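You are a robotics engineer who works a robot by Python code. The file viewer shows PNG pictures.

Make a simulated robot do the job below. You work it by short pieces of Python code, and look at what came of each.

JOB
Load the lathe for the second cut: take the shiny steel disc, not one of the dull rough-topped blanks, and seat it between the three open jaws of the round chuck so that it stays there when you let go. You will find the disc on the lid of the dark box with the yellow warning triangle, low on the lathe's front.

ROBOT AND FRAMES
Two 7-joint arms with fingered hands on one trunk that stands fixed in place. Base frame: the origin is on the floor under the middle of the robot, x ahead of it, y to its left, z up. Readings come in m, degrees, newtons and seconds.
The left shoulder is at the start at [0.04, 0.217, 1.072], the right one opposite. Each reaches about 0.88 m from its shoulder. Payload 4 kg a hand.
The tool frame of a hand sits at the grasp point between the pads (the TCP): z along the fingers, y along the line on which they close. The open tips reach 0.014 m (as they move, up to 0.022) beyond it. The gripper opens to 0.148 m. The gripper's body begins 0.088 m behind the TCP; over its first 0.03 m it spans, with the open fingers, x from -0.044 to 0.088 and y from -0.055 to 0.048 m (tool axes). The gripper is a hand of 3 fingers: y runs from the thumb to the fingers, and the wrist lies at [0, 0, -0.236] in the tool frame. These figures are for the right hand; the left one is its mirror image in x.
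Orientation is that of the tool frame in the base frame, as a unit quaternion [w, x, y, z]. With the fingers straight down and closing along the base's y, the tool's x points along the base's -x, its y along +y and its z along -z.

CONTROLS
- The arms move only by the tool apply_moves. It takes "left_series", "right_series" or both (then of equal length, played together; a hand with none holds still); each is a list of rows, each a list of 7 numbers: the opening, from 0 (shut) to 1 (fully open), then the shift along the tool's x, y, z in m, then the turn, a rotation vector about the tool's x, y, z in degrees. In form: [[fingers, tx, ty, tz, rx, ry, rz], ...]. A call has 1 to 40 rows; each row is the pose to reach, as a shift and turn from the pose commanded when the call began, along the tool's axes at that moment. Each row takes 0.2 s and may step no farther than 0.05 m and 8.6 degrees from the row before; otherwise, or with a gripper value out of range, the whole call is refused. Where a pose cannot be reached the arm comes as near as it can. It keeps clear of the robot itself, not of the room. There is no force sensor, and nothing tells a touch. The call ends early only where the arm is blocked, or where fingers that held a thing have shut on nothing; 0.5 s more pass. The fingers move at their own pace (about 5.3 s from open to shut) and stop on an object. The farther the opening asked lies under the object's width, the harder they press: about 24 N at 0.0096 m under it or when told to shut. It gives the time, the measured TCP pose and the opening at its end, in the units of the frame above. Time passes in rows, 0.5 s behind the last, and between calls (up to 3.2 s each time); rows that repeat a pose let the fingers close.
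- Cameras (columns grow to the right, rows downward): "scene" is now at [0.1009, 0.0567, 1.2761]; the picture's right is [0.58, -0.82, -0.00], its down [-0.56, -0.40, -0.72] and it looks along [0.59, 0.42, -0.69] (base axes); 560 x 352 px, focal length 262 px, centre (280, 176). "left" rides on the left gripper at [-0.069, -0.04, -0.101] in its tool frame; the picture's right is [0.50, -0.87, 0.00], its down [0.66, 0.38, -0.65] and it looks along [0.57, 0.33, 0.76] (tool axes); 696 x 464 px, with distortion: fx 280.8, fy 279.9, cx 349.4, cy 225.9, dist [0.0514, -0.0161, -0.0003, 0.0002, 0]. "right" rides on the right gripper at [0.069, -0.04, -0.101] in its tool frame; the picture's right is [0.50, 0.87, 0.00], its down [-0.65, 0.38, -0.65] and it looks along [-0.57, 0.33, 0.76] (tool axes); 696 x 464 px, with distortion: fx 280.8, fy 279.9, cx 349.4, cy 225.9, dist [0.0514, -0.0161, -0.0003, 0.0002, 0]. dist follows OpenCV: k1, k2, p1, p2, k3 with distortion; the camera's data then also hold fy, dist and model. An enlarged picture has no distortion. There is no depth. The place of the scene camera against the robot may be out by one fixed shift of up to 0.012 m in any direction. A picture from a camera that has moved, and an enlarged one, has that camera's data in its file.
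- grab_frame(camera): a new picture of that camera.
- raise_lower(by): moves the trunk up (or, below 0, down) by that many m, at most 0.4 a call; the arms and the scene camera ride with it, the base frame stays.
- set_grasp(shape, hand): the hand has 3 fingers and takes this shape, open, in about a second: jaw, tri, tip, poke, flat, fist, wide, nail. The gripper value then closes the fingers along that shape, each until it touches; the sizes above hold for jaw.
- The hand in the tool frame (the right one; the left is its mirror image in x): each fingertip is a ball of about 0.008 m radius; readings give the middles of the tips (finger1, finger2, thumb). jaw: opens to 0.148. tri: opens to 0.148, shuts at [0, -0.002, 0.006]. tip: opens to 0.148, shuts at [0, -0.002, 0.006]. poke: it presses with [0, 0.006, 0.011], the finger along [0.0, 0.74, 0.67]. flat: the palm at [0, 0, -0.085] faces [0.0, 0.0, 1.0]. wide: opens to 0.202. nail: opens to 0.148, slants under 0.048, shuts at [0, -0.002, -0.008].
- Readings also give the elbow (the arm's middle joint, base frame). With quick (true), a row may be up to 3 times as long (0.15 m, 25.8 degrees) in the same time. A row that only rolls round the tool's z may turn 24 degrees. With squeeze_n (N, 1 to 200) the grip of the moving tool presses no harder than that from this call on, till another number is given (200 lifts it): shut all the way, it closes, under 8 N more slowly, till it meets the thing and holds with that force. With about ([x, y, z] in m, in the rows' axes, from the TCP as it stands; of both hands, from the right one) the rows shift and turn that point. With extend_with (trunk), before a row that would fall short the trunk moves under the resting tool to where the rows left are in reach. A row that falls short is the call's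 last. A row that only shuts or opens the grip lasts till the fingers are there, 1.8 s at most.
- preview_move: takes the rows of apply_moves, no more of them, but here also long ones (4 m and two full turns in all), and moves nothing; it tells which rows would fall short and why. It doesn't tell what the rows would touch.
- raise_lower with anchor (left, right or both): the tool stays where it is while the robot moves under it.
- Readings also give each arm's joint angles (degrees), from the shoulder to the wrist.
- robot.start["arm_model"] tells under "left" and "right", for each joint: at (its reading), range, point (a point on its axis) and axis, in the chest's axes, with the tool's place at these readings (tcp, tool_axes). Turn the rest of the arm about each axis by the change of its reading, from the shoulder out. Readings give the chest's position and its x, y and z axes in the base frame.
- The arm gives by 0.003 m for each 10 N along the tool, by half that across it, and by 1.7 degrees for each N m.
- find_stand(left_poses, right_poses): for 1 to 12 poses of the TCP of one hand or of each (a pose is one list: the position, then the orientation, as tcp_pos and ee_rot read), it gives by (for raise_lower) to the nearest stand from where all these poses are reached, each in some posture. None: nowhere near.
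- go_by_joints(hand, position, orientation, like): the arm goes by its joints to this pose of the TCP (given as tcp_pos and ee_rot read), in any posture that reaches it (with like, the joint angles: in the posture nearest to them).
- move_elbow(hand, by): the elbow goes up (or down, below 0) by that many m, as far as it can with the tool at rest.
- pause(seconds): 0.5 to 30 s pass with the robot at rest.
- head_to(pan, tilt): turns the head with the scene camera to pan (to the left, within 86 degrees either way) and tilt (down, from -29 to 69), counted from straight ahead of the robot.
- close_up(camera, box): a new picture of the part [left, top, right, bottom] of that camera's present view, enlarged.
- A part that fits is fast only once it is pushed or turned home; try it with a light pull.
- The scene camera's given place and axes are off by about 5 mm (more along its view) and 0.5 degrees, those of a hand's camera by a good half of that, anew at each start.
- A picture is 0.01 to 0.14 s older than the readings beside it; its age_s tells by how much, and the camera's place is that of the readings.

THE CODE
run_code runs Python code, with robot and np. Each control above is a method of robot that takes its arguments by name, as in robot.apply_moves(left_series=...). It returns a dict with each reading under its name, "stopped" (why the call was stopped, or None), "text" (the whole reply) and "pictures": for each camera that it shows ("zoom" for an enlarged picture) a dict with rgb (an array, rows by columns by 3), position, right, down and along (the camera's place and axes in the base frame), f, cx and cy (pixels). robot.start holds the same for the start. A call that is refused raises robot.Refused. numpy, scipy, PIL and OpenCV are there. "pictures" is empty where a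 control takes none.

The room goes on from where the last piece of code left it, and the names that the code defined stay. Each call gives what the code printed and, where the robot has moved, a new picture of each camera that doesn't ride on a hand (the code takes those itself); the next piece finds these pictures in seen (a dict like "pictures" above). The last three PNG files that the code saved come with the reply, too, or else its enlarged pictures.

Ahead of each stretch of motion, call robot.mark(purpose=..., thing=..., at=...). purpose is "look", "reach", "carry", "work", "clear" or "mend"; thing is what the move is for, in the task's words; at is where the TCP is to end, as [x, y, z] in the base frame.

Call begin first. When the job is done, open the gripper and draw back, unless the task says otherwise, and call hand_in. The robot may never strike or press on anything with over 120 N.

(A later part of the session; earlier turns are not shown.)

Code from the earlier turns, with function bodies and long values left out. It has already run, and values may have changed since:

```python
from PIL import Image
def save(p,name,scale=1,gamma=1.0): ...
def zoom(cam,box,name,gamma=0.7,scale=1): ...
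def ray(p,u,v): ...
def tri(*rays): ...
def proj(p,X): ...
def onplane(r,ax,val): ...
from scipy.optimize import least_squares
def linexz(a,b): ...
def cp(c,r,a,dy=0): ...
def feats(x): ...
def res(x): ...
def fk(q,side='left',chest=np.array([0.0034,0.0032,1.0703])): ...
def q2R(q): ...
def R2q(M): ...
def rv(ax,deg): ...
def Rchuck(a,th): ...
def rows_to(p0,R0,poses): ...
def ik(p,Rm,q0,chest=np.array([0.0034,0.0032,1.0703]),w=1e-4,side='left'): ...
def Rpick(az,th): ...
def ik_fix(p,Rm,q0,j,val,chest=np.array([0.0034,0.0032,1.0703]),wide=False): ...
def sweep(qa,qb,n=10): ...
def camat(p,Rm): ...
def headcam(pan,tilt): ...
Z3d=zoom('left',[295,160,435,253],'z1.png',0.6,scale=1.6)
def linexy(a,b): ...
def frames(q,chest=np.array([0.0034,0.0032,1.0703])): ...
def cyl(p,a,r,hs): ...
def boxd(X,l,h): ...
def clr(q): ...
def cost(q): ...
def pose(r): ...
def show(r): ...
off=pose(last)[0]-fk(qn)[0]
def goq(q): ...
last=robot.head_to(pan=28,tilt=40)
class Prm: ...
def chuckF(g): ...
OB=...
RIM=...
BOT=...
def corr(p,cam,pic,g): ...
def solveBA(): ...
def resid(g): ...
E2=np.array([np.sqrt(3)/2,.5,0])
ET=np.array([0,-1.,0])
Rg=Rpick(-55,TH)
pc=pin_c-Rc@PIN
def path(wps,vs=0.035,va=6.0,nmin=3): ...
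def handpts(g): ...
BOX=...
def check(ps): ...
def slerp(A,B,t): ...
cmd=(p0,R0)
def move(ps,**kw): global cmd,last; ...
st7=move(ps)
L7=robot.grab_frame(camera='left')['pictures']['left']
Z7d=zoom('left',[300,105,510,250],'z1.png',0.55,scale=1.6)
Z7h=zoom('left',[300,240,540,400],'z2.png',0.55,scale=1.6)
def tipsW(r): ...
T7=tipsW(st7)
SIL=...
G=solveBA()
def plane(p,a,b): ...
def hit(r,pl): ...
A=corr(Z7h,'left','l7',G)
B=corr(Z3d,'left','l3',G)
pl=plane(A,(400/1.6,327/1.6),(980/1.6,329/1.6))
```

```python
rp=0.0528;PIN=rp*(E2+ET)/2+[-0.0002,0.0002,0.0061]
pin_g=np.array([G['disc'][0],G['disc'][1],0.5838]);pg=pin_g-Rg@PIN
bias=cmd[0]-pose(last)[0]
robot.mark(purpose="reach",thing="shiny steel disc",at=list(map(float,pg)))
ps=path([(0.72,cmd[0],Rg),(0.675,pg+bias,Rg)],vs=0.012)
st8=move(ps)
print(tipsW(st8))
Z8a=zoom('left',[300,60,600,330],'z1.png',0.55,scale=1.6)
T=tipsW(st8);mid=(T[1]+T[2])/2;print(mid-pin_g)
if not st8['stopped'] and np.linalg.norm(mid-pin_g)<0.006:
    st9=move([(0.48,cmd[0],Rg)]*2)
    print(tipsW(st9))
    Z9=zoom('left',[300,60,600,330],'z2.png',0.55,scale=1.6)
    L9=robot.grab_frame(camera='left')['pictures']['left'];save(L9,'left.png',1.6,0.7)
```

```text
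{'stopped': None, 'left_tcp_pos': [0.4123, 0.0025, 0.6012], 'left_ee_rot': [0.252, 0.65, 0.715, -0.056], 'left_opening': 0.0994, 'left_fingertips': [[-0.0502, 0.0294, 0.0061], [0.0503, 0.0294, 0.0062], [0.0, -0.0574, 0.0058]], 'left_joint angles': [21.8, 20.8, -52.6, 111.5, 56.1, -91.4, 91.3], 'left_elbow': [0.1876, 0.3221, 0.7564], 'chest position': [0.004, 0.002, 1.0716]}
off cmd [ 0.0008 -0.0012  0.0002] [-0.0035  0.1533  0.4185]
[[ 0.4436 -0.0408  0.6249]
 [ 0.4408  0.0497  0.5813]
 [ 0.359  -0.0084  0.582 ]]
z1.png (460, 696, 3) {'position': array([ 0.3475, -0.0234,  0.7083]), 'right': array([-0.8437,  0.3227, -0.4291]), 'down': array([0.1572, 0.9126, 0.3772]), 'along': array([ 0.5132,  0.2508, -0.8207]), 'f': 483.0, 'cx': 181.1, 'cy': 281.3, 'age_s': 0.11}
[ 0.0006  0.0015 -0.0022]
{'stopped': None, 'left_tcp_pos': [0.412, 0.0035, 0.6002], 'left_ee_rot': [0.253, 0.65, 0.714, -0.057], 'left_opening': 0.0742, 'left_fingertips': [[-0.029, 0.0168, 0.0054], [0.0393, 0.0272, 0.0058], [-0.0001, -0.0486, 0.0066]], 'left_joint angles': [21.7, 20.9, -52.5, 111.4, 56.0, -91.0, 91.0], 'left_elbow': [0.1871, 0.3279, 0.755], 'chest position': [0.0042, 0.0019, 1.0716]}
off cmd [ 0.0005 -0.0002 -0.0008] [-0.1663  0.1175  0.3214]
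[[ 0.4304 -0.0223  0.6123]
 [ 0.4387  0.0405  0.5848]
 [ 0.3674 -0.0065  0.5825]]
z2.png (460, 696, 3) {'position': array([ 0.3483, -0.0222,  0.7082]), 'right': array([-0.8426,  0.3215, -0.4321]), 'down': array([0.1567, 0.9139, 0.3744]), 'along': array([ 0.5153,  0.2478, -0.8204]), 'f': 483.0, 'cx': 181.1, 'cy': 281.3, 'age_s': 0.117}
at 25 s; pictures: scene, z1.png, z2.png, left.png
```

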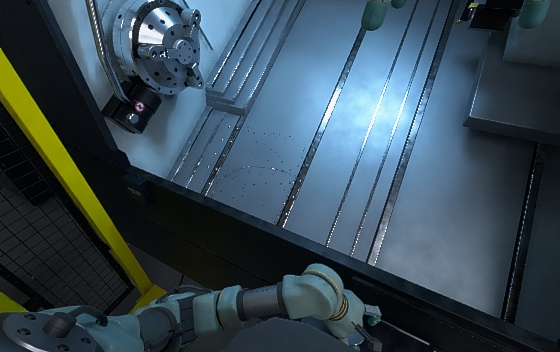

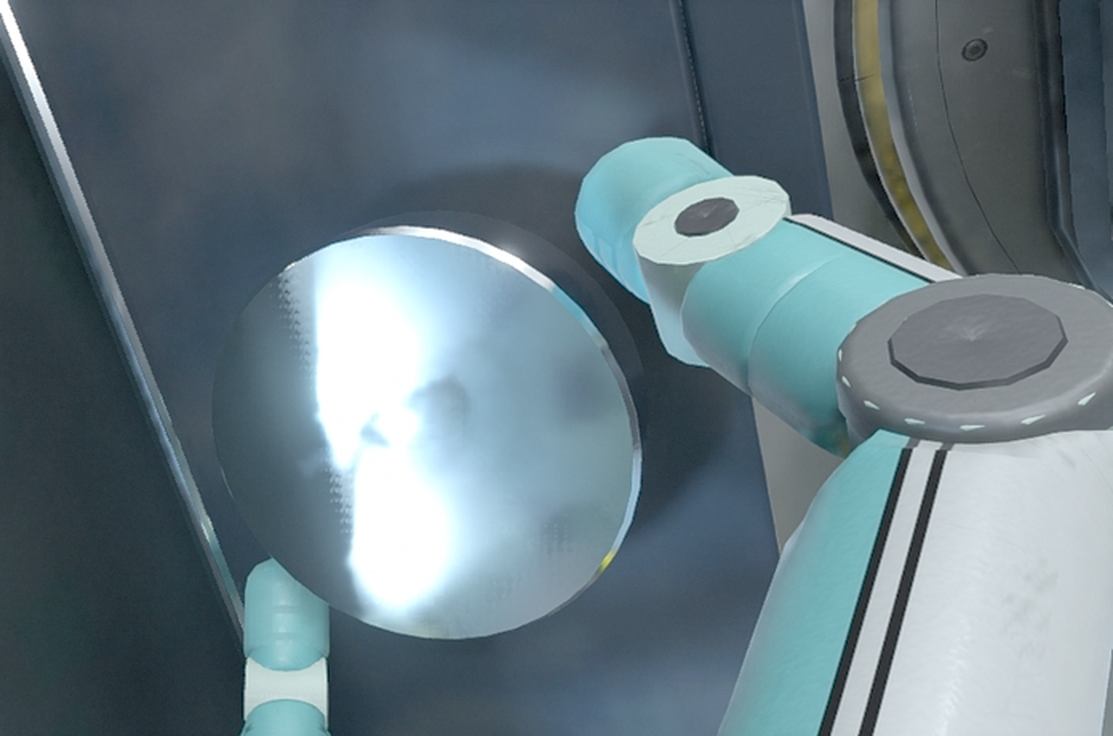

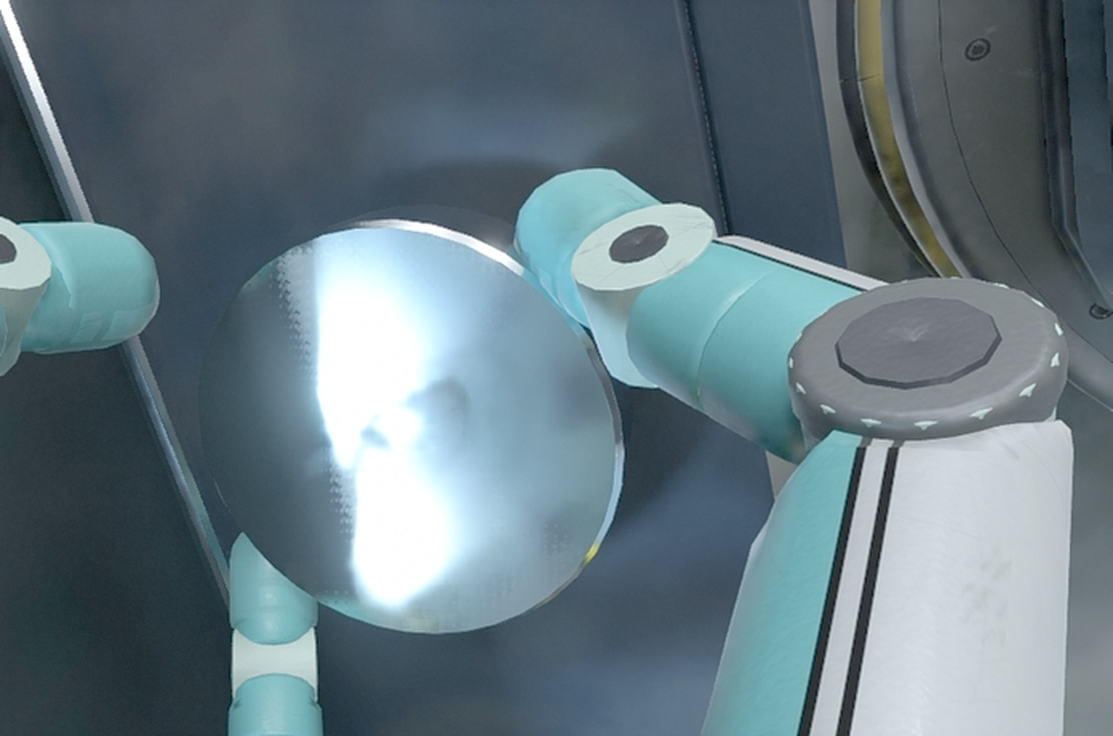

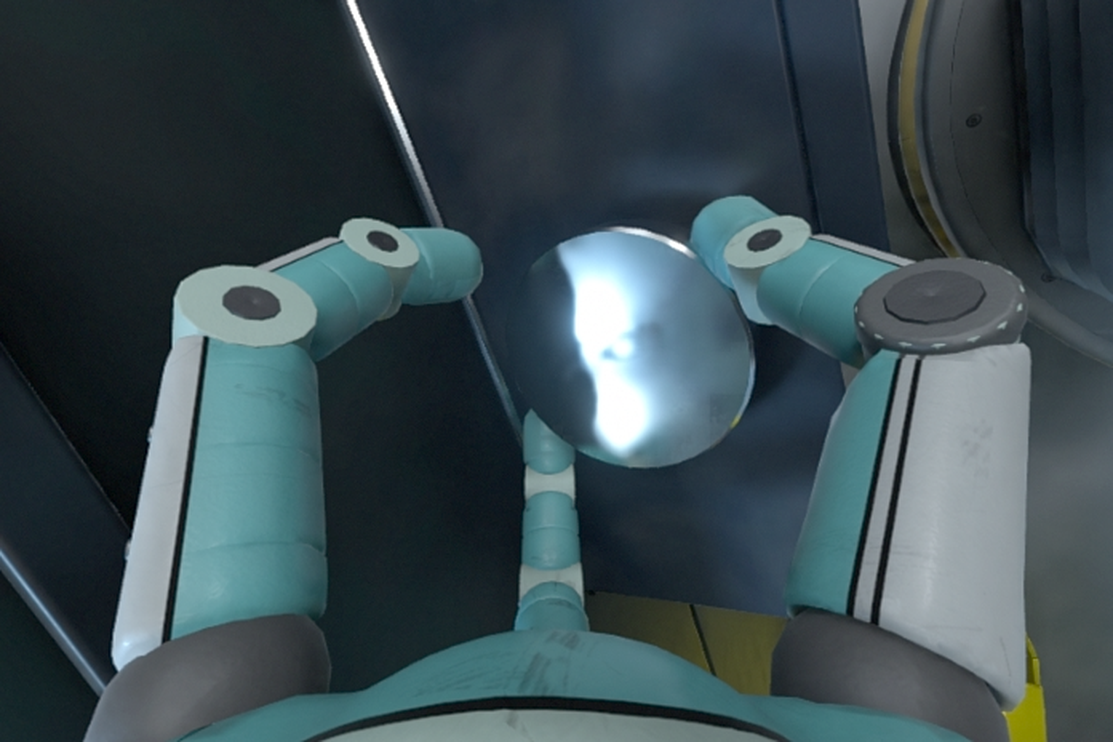

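```python
G['z0R']=np.zeros(3);G['z0T']=np.zeros(3)
def fitdisc(views,c0,n0,free=True,rd=None):
    rd=rd or G['rd'];n0=np.array(n0,float);u=np.cross(n0,[0.3,0.5,0.2]);u/=np.linalg.norm(u);v=np.cross(n0,u)
    rays=[ray(corr(p,cam,'z0',G),a+.3,b+.3) for cam,p,pts in views for a,b in pts]
    def nn(x):
        n=n0+(x[3]*u+x[4]*v if free else 0);return n/np.linalg.norm(n)
    f=least_squares(lambda x:[np.linalg.norm(hit(r,(x[:3],nn(x)))-x[:3])-rd for r in rays],np.r_[c0,0,0])
    return f.x[:3],nn(f.x),np.abs(f.fun).max()
pts9=np.array([(395,220),(470,233),(530,270),(590,340),(620,420),(621,490),(598,552),(550,600),(490,627),(430,634),(360,620),(300,591),(245,535),(213,480),(198,400),(215,325),(250,275),(310,238)])/1.6
pts8=np.array([(412,226),(490,243),(550,280),(605,345),(637,420),(640,490),(615,558),(570,603),(500,634),(440,639),(380,627),(320,598),(270,555),(228,490),(213,400),(245,305),(285,265),(340,238)])/1.6
for Z,pts,st in((Z8a,pts8,st8),(Z9,pts9,st9)):
    for fr in(False,True):
        c,n,e=fitdisc([('left',Z,pts)],G['disc'],[0,0,1],fr);T=tipsW(st);com=c-0.009*n
        a=T[1]-T[2];a/=np.linalg.norm(a);d=com-T[2];print(c,n,round(e,4),'com off axis',d-a*(d@a),'tip r',[round(float(np.linalg.norm(np.cross(t-c,n))),4) for t in T],'h',(T-com)@n)
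print(st9['text'])
```

```text
[0.4004 0.0186 0.5916] [0. 0. 1.] 0.0004 com off axis [ 0.0011 -0.0016  0.001 ] tip r [0.0735, 0.051, 0.0494] h [ 0.0423 -0.0013 -0.0007]
[0.4004 0.0187 0.5913] [-0.0075 -0.0039  1.    ] 0.0004 com off axis [ 0.0011 -0.0016  0.0007] tip r [0.0736, 0.0508, 0.0496] h [ 0.0425 -0.0014  0.    ]
[0.4035 0.0175 0.5924] [0. 0. 1.] 0.0006 com off axis [-0.0001  0.0002 -0.0002] tip r [0.0481, 0.042, 0.0434] h [ 0.0289  0.0014 -0.0009]
[0.4036 0.0177 0.5918] [-0.0179 -0.0089  0.9998] 0.0005 com off axis [-0.0001  0.0002 -0.0009] tip r [0.0482, 0.0417, 0.0437] h [0.0294 0.0012 0.0006]
clock: 25.3
left_tcp_pos: [0.412, 0.0035, 0.6002]
left_ee_rot: [0.253, 0.65, 0.714, -0.057]
left_opening: 0.0742
left_shape: jaw
left_fingertips: [[-0.029, 0.0168, 0.0054], [0.0393, 0.0272, 0.0058], [-0.0001, -0.0486, 0.0066]]
left_joint angles: [21.7, 20.9, -52.5, 111.4, 56.0, -91.0, 91.0]
left_elbow: [0.1871, 0.3279, 0.755]
right_tcp_pos: [0.4492, 0.0622, 1.2459]
right_ee_rot: [0.0, 0.0, 1.0, -0.001]
right_opening: 0.1479
right_shape: jaw
right_fingertips: [[0.071, 0.0414, 0.0066], [-0.071, 0.0418, 0.0064], [-0.0003, -0.0816, 0.0057]]
right_joint angles: [141.4, -15.7, -118.1, 26.5, -102.1, 161.1, 62.8]
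right_elbow: [0.2651, -0.0899, 1.3328]
left joints allow a turn about the tool's z of: [340.0, -70.0]
trunk travel left (down, up): [-0.241, 0.265]
chest position: [0.0042, 0.0019, 1.0716]
chest axes: [[1.0, 0.0, -0.0038], [0.0, 1.0, -0.001], [0.0038, 0.001, 1.0]]
head pan, tilt: [28.0, 40.1]
at 25 s; pictures: none, as the robot has not moved
```

```python
c9,n9,_=fitdisc([('left',Z9,pts9)],G['disc'],[0,0,1],False)
p,Rm=pose(st9);DC=Rm.T@(c9-0.009*n9-p);DN=Rm.T@n9;print(DC,DN)
robot.mark(purpose="carry",thing="shiny steel disc",at=list(map(float,pc)))
ps=path([(0.48,cmd[0],Rg),(0.48,cmd[0]+[-0.004,0.002,0.03],Rg)],vs=0.01)
st10=move(ps)
Z10=zoom('left',[300,60,600,330],'z2.png',0.55,scale=1.6)
```

```text
[ 0.0202 -0.0102  0.0063] [-0.4356  0.2476 -0.8654]
{'stopped': None, 'left_tcp_pos': [0.4076, 0.0047, 0.6305], 'left_ee_rot': [0.253, 0.65, 0.715, -0.057], 'left_opening': 0.0735, 'left_fingertips': [[-0.0244, 0.014, 0.0027], [0.0421, 0.0256, 0.006], [-0.0001, -0.0486, 0.0066]], 'left_joint angles': [23.5, 21.6, -52.2, 116.7, 60.2, -97.8, 96.6], 'left_elbow': [0.1962, 0.325, 0.7623], 'chest position': [0.0046, 0.0021, 1.0716]}
off cmd [ 0.0001 -0.001  -0.0005] [-0.1598  0.1464  0.3959]
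z2.png (460, 696, 3) {'position': array([ 0.3421, -0.02  ,  0.7374]), 'right': array([-0.8439,  0.3221, -0.4291]), 'down': array([0.1572, 0.913 , 0.3764]), 'along': array([ 0.513 ,  0.2502, -0.8211]), 'f': 483.0, 'cx': 181.1, 'cy': 281.3, 'age_s': 0.123}
at 27 s; pictures: scene, z2.png
```

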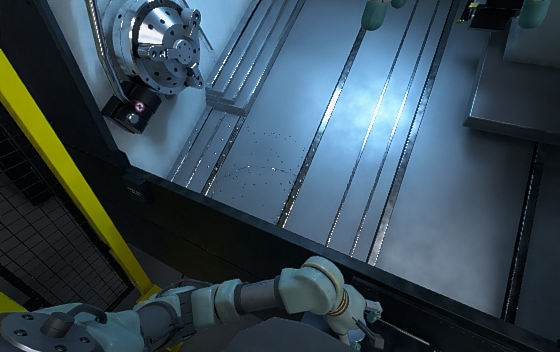

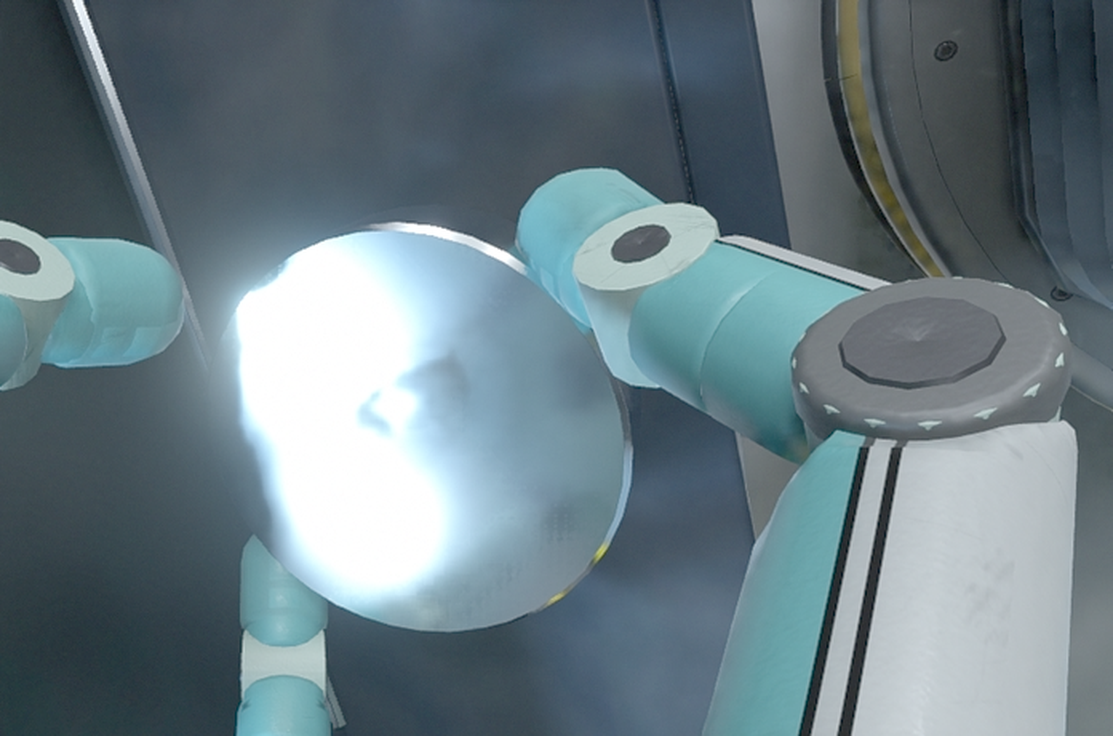

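```python
def circ(c,n,r,N=90):
    u=np.cross(n,[0.3,0.5,0.2]);u/=np.linalg.norm(u);v=np.cross(n,u);a=np.linspace(0,2*np.pi,N,endpoint=False)
    return c+r*(np.outer(np.cos(a),u)+np.outer(np.sin(a),v))
from PIL import ImageDraw
def overlay(p,cam,sets,name,scale=1.6,gamma=0.6):
    a=((p['rgb']/255.)**gamma*255).astype(np.uint8);im=Image.fromarray(a).resize((int(a.shape[1]*scale),int(a.shape[0]*scale)),Image.LANCZOS);d=ImageDraw.Draw(im)
    q=corr(p,cam,'z0',G)
    for X,col in sets:
        for u,v in proj(q,X)*scale-0.5:d.ellipse([u-1.2,v-1.2,u+1.2,v+1.2],fill=col)
    im.save(name)
pts10=np.array([(400,222),(470,235),(530,266),(600,345),(630,430),(628,495),(605,555),(555,602),(495,627),(440,633),(370,621),(310,592),(255,535),(245,295),(290,257),(340,233)])/1.6
def report(Z,pts,st,c0=None,n0=None):
    p,Rm=pose(st)
    c,n,e=fitdisc([('left',Z,pts)],p+Rm@(DC+0.009*DN),Rm@DN,True);T=tipsW(st);com=c-0.009*n
    a=T[1]-T[2];a/=np.linalg.norm(a);d=com-T[2];print('com',com,'n',n,round(e,4),'com off axis',d-a*(d@a),'tip r',[round(float(np.linalg.norm(np.cross(t-c,n))),4) for t in T],'h',(T-com)@n,'tool',Rm.T@(com-p),Rm.T@n)
    return com,n
com,n=report(Z10,pts10,st10)
Z10b=zoom('left',[290,120,500,305],'z1.png',0.4,scale=1.6)
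overlay(Z10b,'left',[(circ(com+0.009*n,n,G['rd']),'red'),(circ(com-0.009*n,n,G['rd']),'lime'),(tipsW(st10),'yellow')],'z2.png',gamma=0.4)
```

```text
com [0.3964 0.0215 0.61  ] n [-0.0107 -0.0211  0.9997] 0.0004 com off axis [-0.0015  0.0021 -0.0031] tip r [0.0455, 0.0427, 0.0428] h [0.0327 0.0024 0.0037] tool [ 0.0243 -0.0133  0.0076] [-0.454   0.2337 -0.8598]
z1.png (460, 696, 3) {'position': array([ 0.3421, -0.02  ,  0.7374]), 'right': array([-0.8439,  0.3221, -0.4291]), 'down': array([0.1572, 0.913 , 0.3764]), 'along': array([ 0.513 ,  0.2502, -0.8211]), 'f': 700.5, 'cx': 236.6, 'cy': 262.7, 'age_s': 0.123}
at 27 s; pictures: z1.png, z2.png
```

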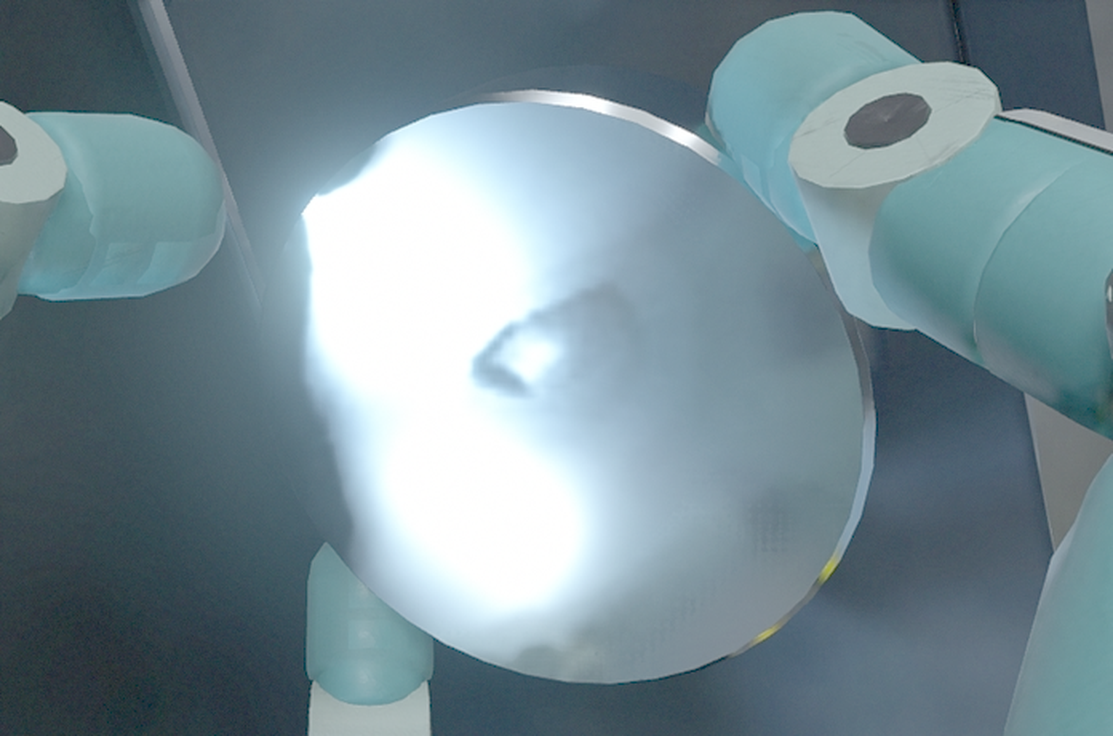

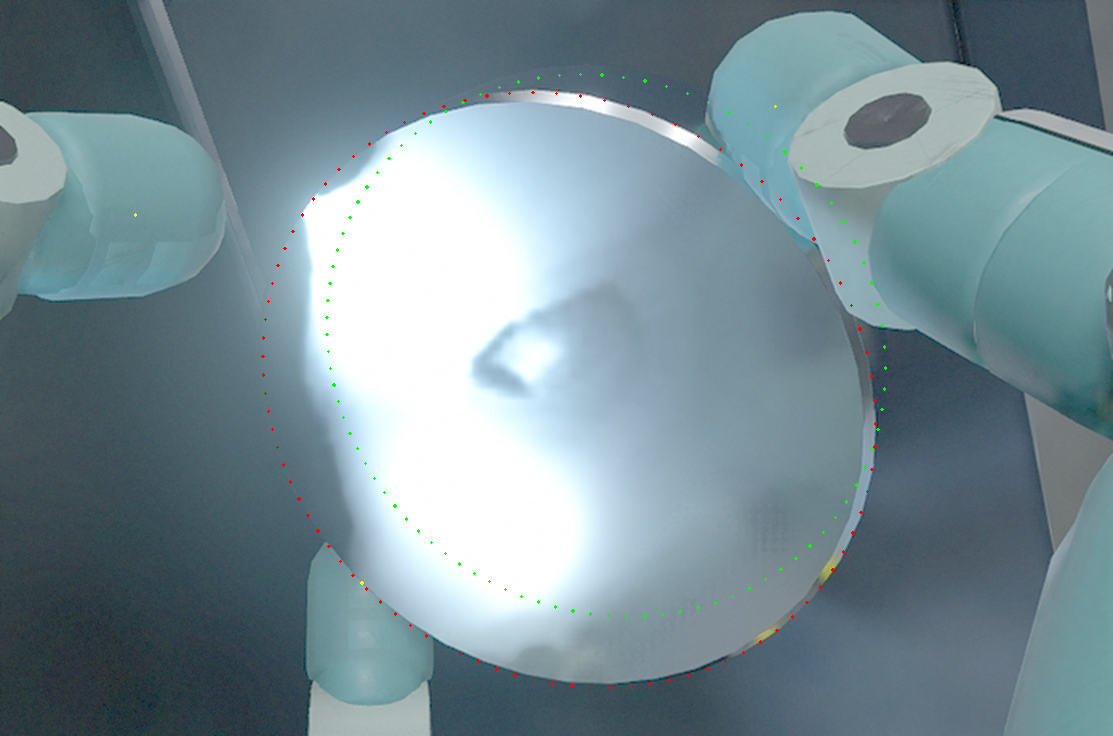

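```python
st11=robot.pause(seconds=2);show(st11);last=st11
Z11=zoom('left',[290,120,500,305],'z1.png',0.4,scale=1.6)
a=Z10b['rgb'].astype(float).mean(2);b=Z11['rgb'].astype(float).mean(2)
Image.fromarray(np.stack([(a/255)**.5*255,(b/255)**.5*255,(b/255)**.5*255],2).astype(np.uint8)).resize((1113,736)).save('diff.png')
```

```text
{'stopped': None, 'left_tcp_pos': [0.4075, 0.0046, 0.6302], 'left_ee_rot': [0.252, 0.65, 0.715, -0.057], 'left_opening': 0.0742, 'left_fingertips': [[-0.0256, 0.0152, 0.0031], [0.0421, 0.0256, 0.006], [-0.0001, -0.0486, 0.0066]], 'left_joint angles': [23.5, 21.6, -52.2, 116.6, 60.3, -97.9, 96.6], 'left_elbow': [0.1962, 0.325, 0.7623], 'chest position': [0.0034, 0.0015, 1.0712]}
z1.png (460, 696, 3) {'position': array([ 0.3422, -0.0202,  0.7372]), 'right': array([-0.8442,  0.3225, -0.4281]), 'down': array([0.1574, 0.9126, 0.3772]), 'along': array([ 0.5124,  0.251 , -0.8213]), 'f': 700.5, 'cx': 236.6, 'cy': 262.7, 'age_s': 0.098}
at 29 s; pictures: scene, z1.png, diff.png
```

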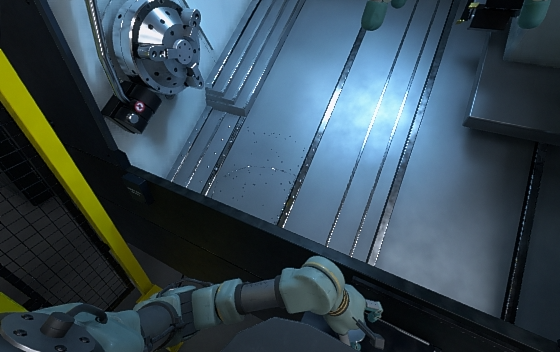

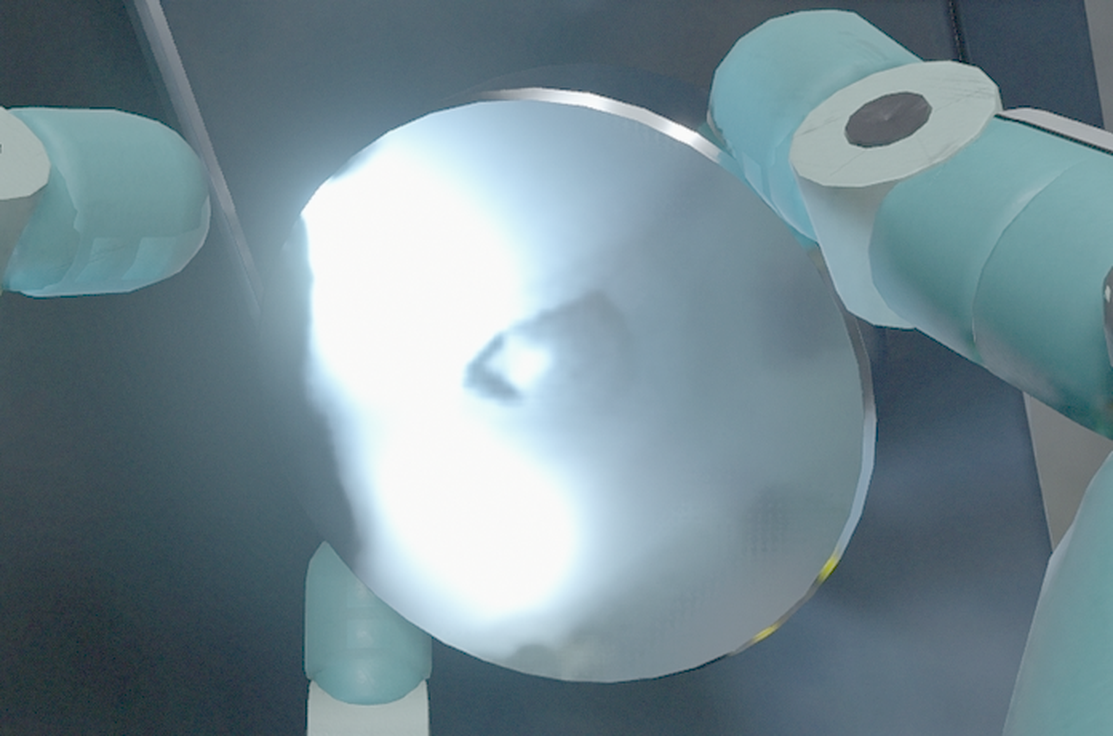

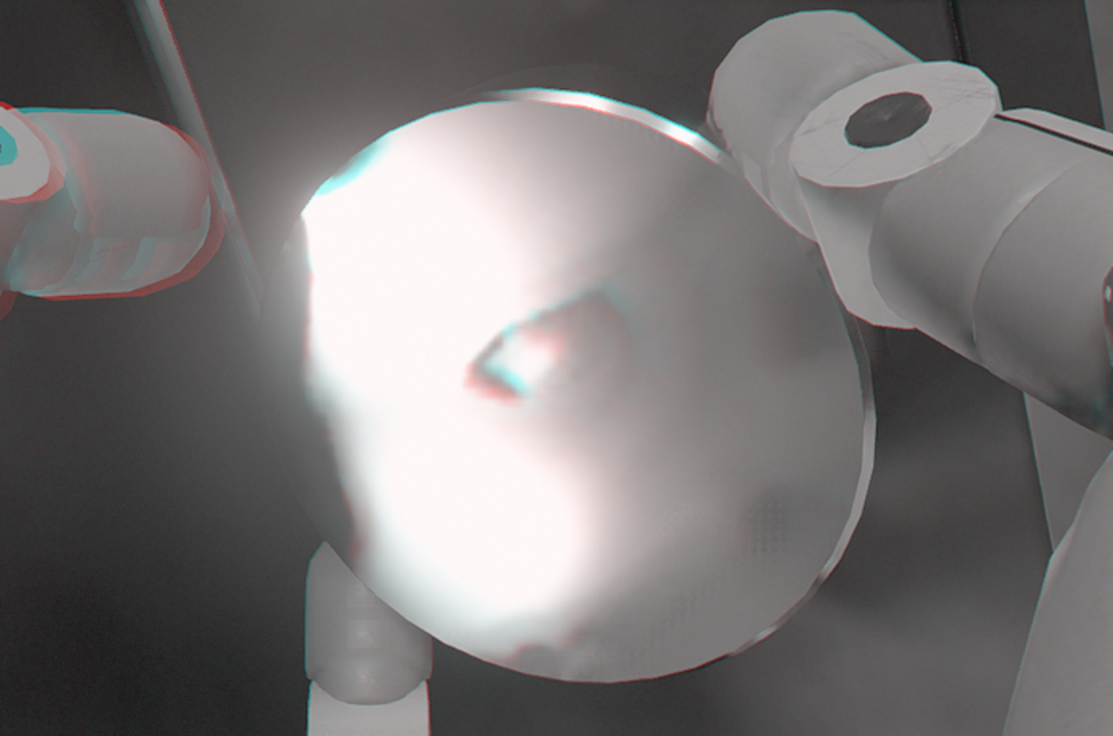

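```python
p,Rm=pose(st10);DC=Rm.T@(com-p);DN=DN+Rm.T@n;DN/=np.linalg.norm(DN)
def Rseat(DN,st,a=79):
    T=np.array(st['left_fingertips']);ax=T[1]-T[2];ax-=DN*(ax@DN);ax/=np.linalg.norm(ax)
    w=np.array([np.cos(np.radians(a)),0,np.sin(np.radians(a))]);m=np.array([0,-1.,0])
    return np.stack([w,m,np.cross(w,m)],1)@np.stack([ax,DN,np.cross(ax,DN)],1).T
Rc=Rseat(DN,last);seat=G['c']+[-0.002,-0.010,-0.002];pc=seat-Rc@DC;print(pc,Rc[:,2])
ps=path([(0.48,cmd[0],Rg),(0.48,[0.392,0.04,0.79],slerp(Rg,Rc,0.05)),(0.48,[0.50,0.22,0.94],slerp(Rg,Rc,0.45)),(0.48,pc+[-0.045,-0.19,-0.012],slerp(Rg,Rc,0.92)),(0.48,pc+[0,-0.045,0],Rc)],vs=0.031,va=5.5)
print(len(ps),check(ps))
print('disc-sill',min(min(boxd(circ(p+Rm@DC+s*0.01*Rm@DN,Rm@DN,0.0375),*BOX[k]) for k in('sill','rail') for s in(1,-1)) for g,p,Rm in ps))
q=np.array(last['left_joint angles'])
for g,p,Rm in ps[::4]+[(0.72,pc,Rc)]:
    q,e=ik(p-off,Rm,q);print(p,q.round(0),round(e,4),fk(q)[2][3],round(clr(q),3))
print(robot.preview_move(left_series=rows_to(*cmd,ps+[(0.48,pc+[0,0.008,0],Rc)]))['text'])
```

```text
[0.734  0.6682 1.0508] [ 0.4942  0.8627 -0.1073]
37 {'sill': 0.0325, 'rail': 0.0195, 'box': 0.037}
disc-sill 0.03335895618177759
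[0.4066 0.0062 0.6362] [ 24.  21. -52. 118.  61. -99.  98.] 0.0 [0.1974 0.329  0.7597] 0.082
[0.3962 0.0136 0.6973] [  31.   23.  -54.  127.   72. -113.  113.] 0.0 [0.2312 0.3381 0.7828] 0.095
[0.3935 0.0455 0.8003] [  55.   29.  -63.  139.   95. -124.  140.] 0.0 [0.3191 0.3706 0.8898] 0.144
[0.4297 0.1186 0.8787] [  79.   35.  -72.  138.  113. -131.  151.] 0.0 [0.3511 0.4039 1.0191] 0.187
[0.4933 0.2113 0.9353] [  94.   39.  -82.  130.  120. -143.  150.] 0.0 [0.3406 0.4257 1.0943] 0.206
[0.5663 0.3    0.9812] [  97.   41.  -88.  117.  115. -155.  144.] 0.0 [0.3344 0.4324 1.1081] 0.209
[0.6359 0.387  1.0168] [  94.   41.  -89.  101.   86. -145.  118.] 0.0 [0.3333 0.4359 1.0941] 0.204
[0.6911 0.4831 1.0395] [  98.   42.  -99.   82.   59. -118.   96.] 0.0 [0.3294 0.4397 1.1049] 0.208
[0.723  0.5805 1.0485] [  98.   42. -106.   62.   45.  -93.   83.] 0.0 [0.3291 0.4399 1.1057] 0.209
[0.734  0.6232 1.0508] [  98.   40. -108.   51.   40.  -81.   79.] 0.0 [0.3356 0.4318 1.1015] 0.211
[0.734  0.6682 1.0508] [  97.   40. -110.   41.   38.  -70.   73.] 0.0 [0.3368 0.4307 1.0975] 0.21
every row is in reach
left fingertips at the last pose, as now bent (base frame): [[0.76, 0.664, 1.045], [0.724, 0.694, 1.095], [0.707, 0.693, 1.012]]
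at 29 s; pictures: scene
```

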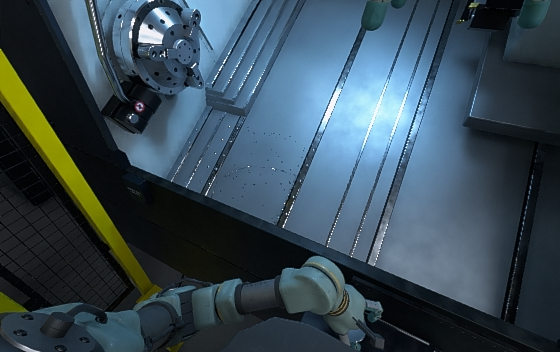

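```python
ps=path([(0.48,cmd[0],Rg),(0.48,[0.395,0.07,0.775],slerp(Rg,Rc,0.06)),(0.48,[0.52,0.26,0.91],rv([0,0,1],-6)@slerp(Rg,Rc,0.42)),(0.48,pc+[-0.04,-0.18,-0.02],slerp(Rg,Rc,0.86)),(0.48,pc+[0,-0.045,0],Rc)],vs=0.030,va=5.5)
ck=check(ps);ds=min(min(boxd(circ(p+Rm@DC+s*0.01*Rm@DN,Rm@DN,0.0375),*BOX[k]) for k in('sill','rail') for s in(1,-1)) for g,p,Rm in ps)
q=np.array(last['left_joint angles']);q6=[]
for g,p,Rm in ps[::2]:
    q,e=ik(p-off,Rm,q);q6.append(round(q[5]))
pv=robot.preview_move(left_series=rows_to(*cmd,ps))['text'];print(len(ps),ck,ds,q6,pv)
if pv.startswith('every') and ds>0.025 and min(ck.values())>0.018 and min(q6)>-145:
    robot.mark(purpose="carry",thing="shiny steel disc",at=list(map(float,pc)))
    st12=move(ps)
    L12=robot.grab_frame(camera='left')['pictures']['left'];save(L12,'left.png',1.6,0.8)
    Z12=zoom('left',[290,120,540,330],'z1.png',0.7,scale=1.6)
    Z12s=zoom('scene',[130,10,260,92],'z2.png',0.8,scale=2)
```

```text
37 {'sill': 0.0324, 'rail': 0.0194, 'box': 0.0366} 0.03338731666069874 [-99, -104, -112, -120, -124, -127, -131, -135, -140, -145, -149, -148, -141, -130, -118, -105, -95, -87, -83] every row is in reach
left fingertips at the last pose, as now bent (base frame): [[0.76, 0.611, 1.045], [0.724, 0.641, 1.095], [0.707, 0.64, 1.012]]
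at 29 s; pictures: scene
```

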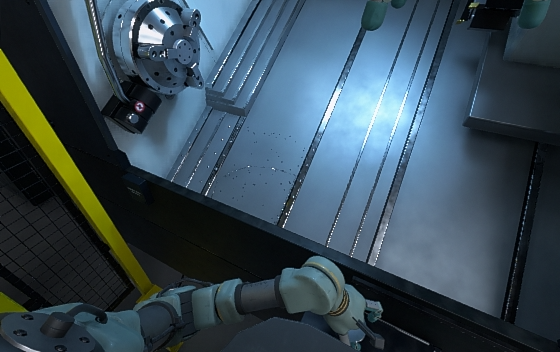

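```python
ps=path([(0.48,cmd[0],Rg),(0.48,[0.395,0.07,0.775],slerp(Rg,Rc,0.05)),(0.48,[0.52,0.26,0.90],rv([0,0,1],-12)@slerp(Rg,Rc,0.38)),(0.48,pc+[-0.04,-0.18,-0.025],rv([0,0,1],-5)@slerp(Rg,Rc,0.84)),(0.48,pc+[0,-0.045,0],Rc)],vs=0.030,va=5.5)
ck=check(ps);ds=min(min(boxd(circ(p+Rm@DC+s*0.01*Rm@DN,Rm@DN,0.0375),*BOX[k]) for k in('sill','rail') for s in(1,-1)) for g,p,Rm in ps)
q=np.array(last['left_joint angles']);q6=[]
for g,p,Rm in ps[::2]:
    q,e=ik(p-off,Rm,q);q6.append(round(q[5]))
pv=robot.preview_move(left_series=rows_to(*cmd,ps))['text'];print(len(ps),ck,ds,q6,pv)
if pv.startswith('every') and ds>0.025 and min(ck.values())>0.018 and min(q6)>-146:
    robot.mark(purpose="carry",thing="shiny steel disc",at=list(map(float,pc)))
    st12=move(ps)
    L12=robot.grab_frame(camera='left')['pictures']['left'];save(L12,'left.png',1.6,0.8)
    Z12=zoom('left',[290,120,540,330],'z1.png',0.7,scale=1.6)
    Z12s=zoom('scene',[130,10,260,92],'z2.png',0.8,scale=2)
```

```text
37 {'sill': 0.0325, 'rail': 0.0195, 'box': 0.0366} 0.033497078860275815 [-99, -104, -112, -119, -123, -125, -127, -130, -134, -137, -139, -138, -132, -123, -113, -103, -94, -87, -83] every row is in reach
left fingertips at the last pose, as now bent (base frame): [[0.76, 0.611, 1.045], [0.724, 0.641, 1.095], [0.707, 0.64, 1.012]]
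{'stopped': None, 'left_tcp_pos': [0.7326, 0.6236, 1.0489], 'left_ee_rot': [-0.057, 0.421, 0.617, 0.663], 'left_opening': 0.075, 'left_fingertips': [[-0.0221, 0.0129, 0.0029], [0.039, 0.0227, 0.0061], [0.0, -0.0522, 0.0062]], 'left_joint angles': [81.1, 39.7, -64.4, 51.6, 16.8, -84.3, 61.5], 'left_elbow': [0.3382, 0.4294, 1.0384], 'chest position': [0.0061, 0.0021, 1.0714]}
off cmd [-0.0014  0.0004 -0.0019] [-0.2892  0.3895  0.3941]
z1.png (460, 696, 3) {'position': array([0.7044, 0.5163, 0.9873]), 'right': array([-0.8342,  0.4238, -0.353 ]), 'down': array([-0.5141, -0.3658,  0.7758]), 'along': array([0.1997, 0.8286, 0.523 ]), 'f': 618.1, 'cx': 207.5, 'cy': 231.7, 'age_s': 0.097}
z2.png (352, 560, 3) {'position': array([0.1129, 0.0495, 1.2808]), 'right': array([ 0.4695, -0.883 ,  0.    ]), 'down': array([-0.5727, -0.3045, -0.7611]), 'along': array([ 0.672 ,  0.3573, -0.6487]), 'f': 1125.7, 'cx': 644.9, 'cy': 712.6, 'age_s': 0.129}
at 38 s; pictures: scene, left.png, z1.png, z2.png
```

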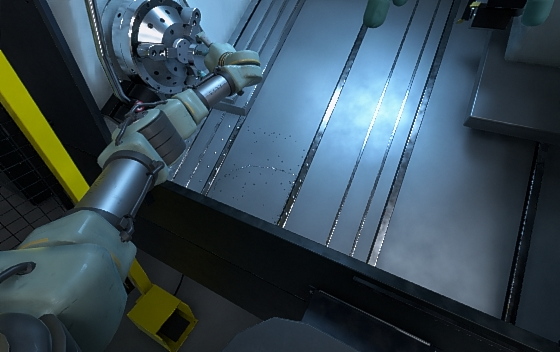

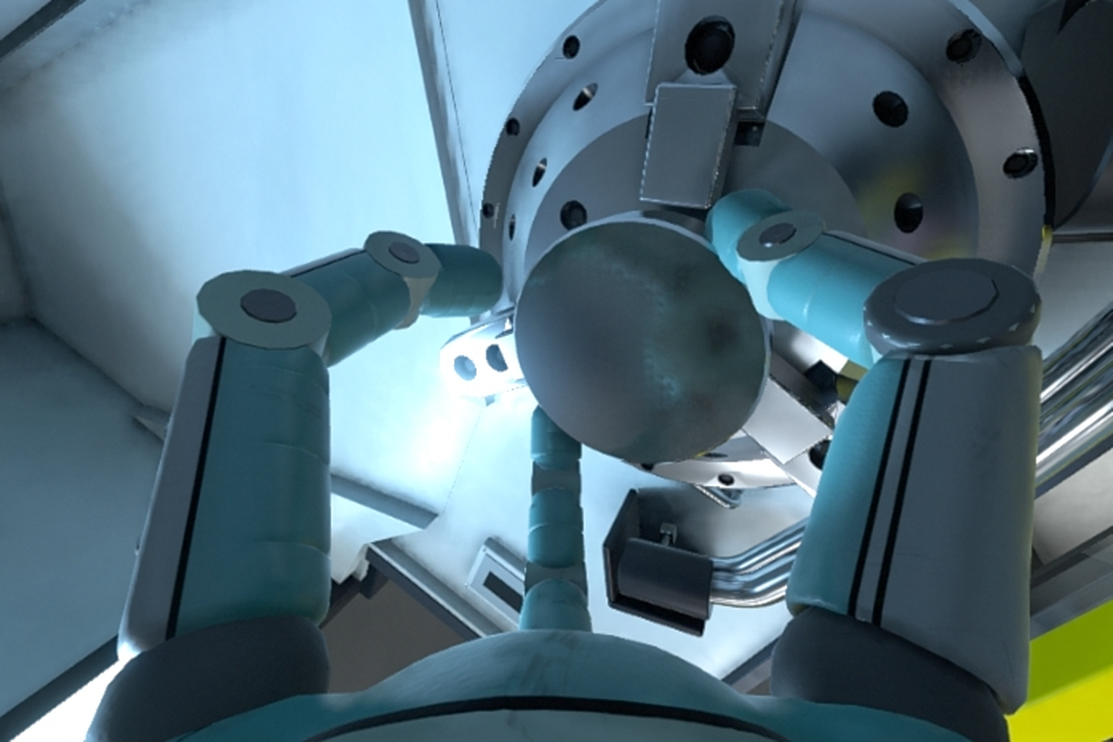

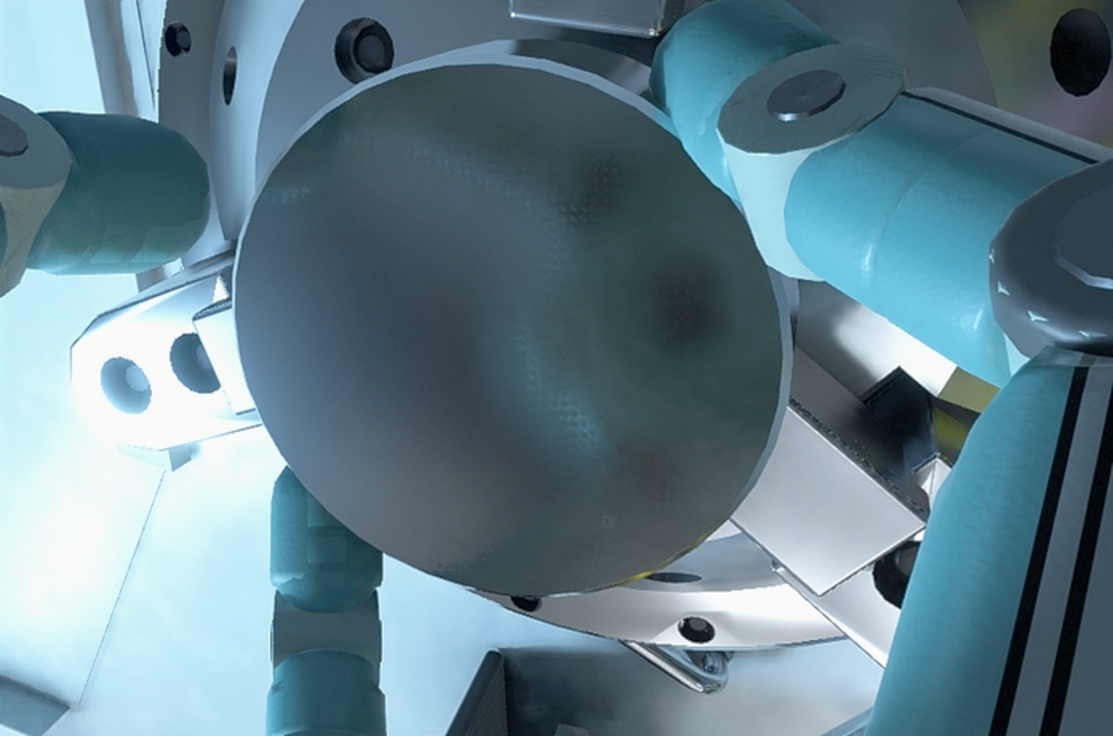

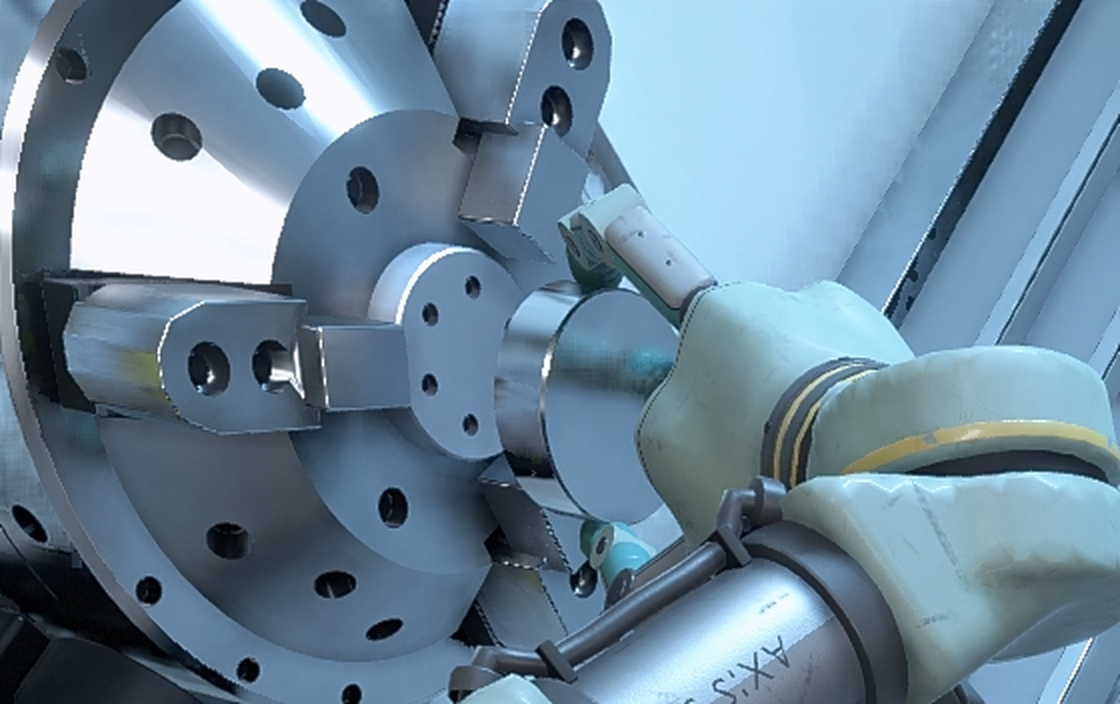

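```python
FC=chuckF(G)
def register(p,cam,s,d,extra=(),sr=0.3,stt=0.003):
    items=[(p,s,d)]+list(extra)
    def mk(pp,x):
        g=dict(G);g['z0R']=x[:3];g['z0T']=x[3:];return corr(pp,cam,'z0',g)
    def res(x): return np.concatenate([(proj(mk(pp,x),np.array([FC[k] for k in dd]))-(np.array(list(dd.values()))+.5)/ss).ravel()/0.8 for pp,ss,dd in items]+[x[:3]/sr,x[3:]/stt])
    f=least_squares(res,np.zeros(6),x_scale=[.1]*3+[.001]*3);print(cam,'corr',f.x,'rms',np.sqrt(np.mean(f.fun**2)).round(2),np.abs(f.fun).max().round(2))
    return (lambda pp:mk(pp,f.x)),f.x
mL,xL=register(Z12,'left',1.6,{'Dif+':(511,16),'Dif-':(657,36),'f0':(364,50),'Uo':(126,385),'Uof-':(192,318),'Uof+':(235,414),'Lof-':(819,596),'Lof+':(925,522)},[(L12,1.6,{'Dof+':(657,84),'Dof-':(734,86),'Di':(709,45)})])
mS,xS=register(Z12s,'scene',2,{'Uo':(577,44),'Ui':(556,110),'Lo':(208,368),'Li':(272,366),'b1':(473,286),'b2':(430,313),'b3':(430,384),'b4':(470,424),'f1':(362,189),'f2':(393,507),'Uif+':(515,225),'Lof-':(320,327),'Lof+':(327,409)},sr=0.15,stt=0.0007)
def fit2(top,bot,c0,n0):
    def nn(x):
        n=np.array(n0)+[x[3],0,x[4]];return n/np.linalg.norm(n)
    def res(x):
        n=nn(x);o=[]
        for lst,h in((top,0.009),(bot,-0.009)):
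            c=x[:3]+h*n
            for q,s,pts in lst:
                for u,v in pts:o.append(np.linalg.norm(hit(ray(q,(u+.5)/s,(v+.5)/s),(c,n))-c)-G['rd'])
        return o
    f=least_squares(res,np.r_[c0,0,0]);print('res mm',(f.fun*1000).round(1));return f.x[:3],nn(f.x)
c12,n12=fit2([(mL(Z12),1.6,[(470,54),(570,64),(650,103),(770,255),(792,340),(783,430),(745,505),(690,553),(620,585),(535,597),(450,581),(380,551),(290,470),(250,395),(233,290),(255,195),(305,125),(385,73)]),
              (mS(Z12s),2,[(542,400),(549,350),(570,311),(548,450),(572,498),(640,297)])],
             [(mL(Z12),1.6,[(520,38),(590,46),(640,63),(799,310)]),(mS(Z12s),2,[(496,390),(502,340),(522,301),(500,435),(520,482)])],[0.714,0.645,1.05],[0,-1,0])
print('disc',c12,n12,'rel chuck',c12-G['c'],'tips',tipsW(st12)-c12)
G0=dict(G)
def ov(q,sets,name,scale,gamma=0.7):
    a=((q['rgb']/255.)**gamma*255).astype(np.uint8);im=Image.fromarray(a).resize((int(a.shape[1]*scale),int(a.shape[0]*scale)),Image.LANCZOS);d=ImageDraw.Draw(im)
    for X,col in sets:
        for u,v in proj(q,X)*scale-0.5:d.ellipse([u-1.3,v-1.3,u+1.3,v+1.3],fill=col)
    im.save(name)
sets=[(circ(c12+.009*n12,n12,G['rd']),'red'),(circ(c12-.009*n12,n12,G['rd']),'lime'),(tipsW(st12),'yellow'),(np.array(list(FC.values())),'magenta')]
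ov(mL(Z12),sets,'z1.png',1.6);ov(mS(Z12s),sets,'z2.png',2)
```

```text
left corr [-0.3138  0.1187 -0.105  -0.0009 -0.0016 -0.0001] rms 0.89 2.79
scene corr [ 0.0194  0.0212  0.0292  0.0001 -0.      0.    ] rms 0.31 0.66
res mm [ 0.   0.3  0.1 -0.3  0.1  0.4  0.5  0.1 -0.1 -0.  -0.2  0.3  0.7  0.6
  0.5  0.3  0.1  0.  -0.8 -0.4 -0.7 -0.8 -0.9 -1.1  0.5  0.4  0.4  0.
  0.6  1.3  1.2  0.9  0.6]
disc [0.7133 0.6415 1.0495] [ 0.021  -0.9997 -0.0152] rel chuck [-0.0031 -0.0572 -0.0074] tips [[ 0.0425 -0.0282 -0.0049]
 [ 0.0108 -0.0006  0.0407]
 [-0.0087 -0.0004 -0.0415]]
at 38 s; pictures: z1.png, z2.png
```

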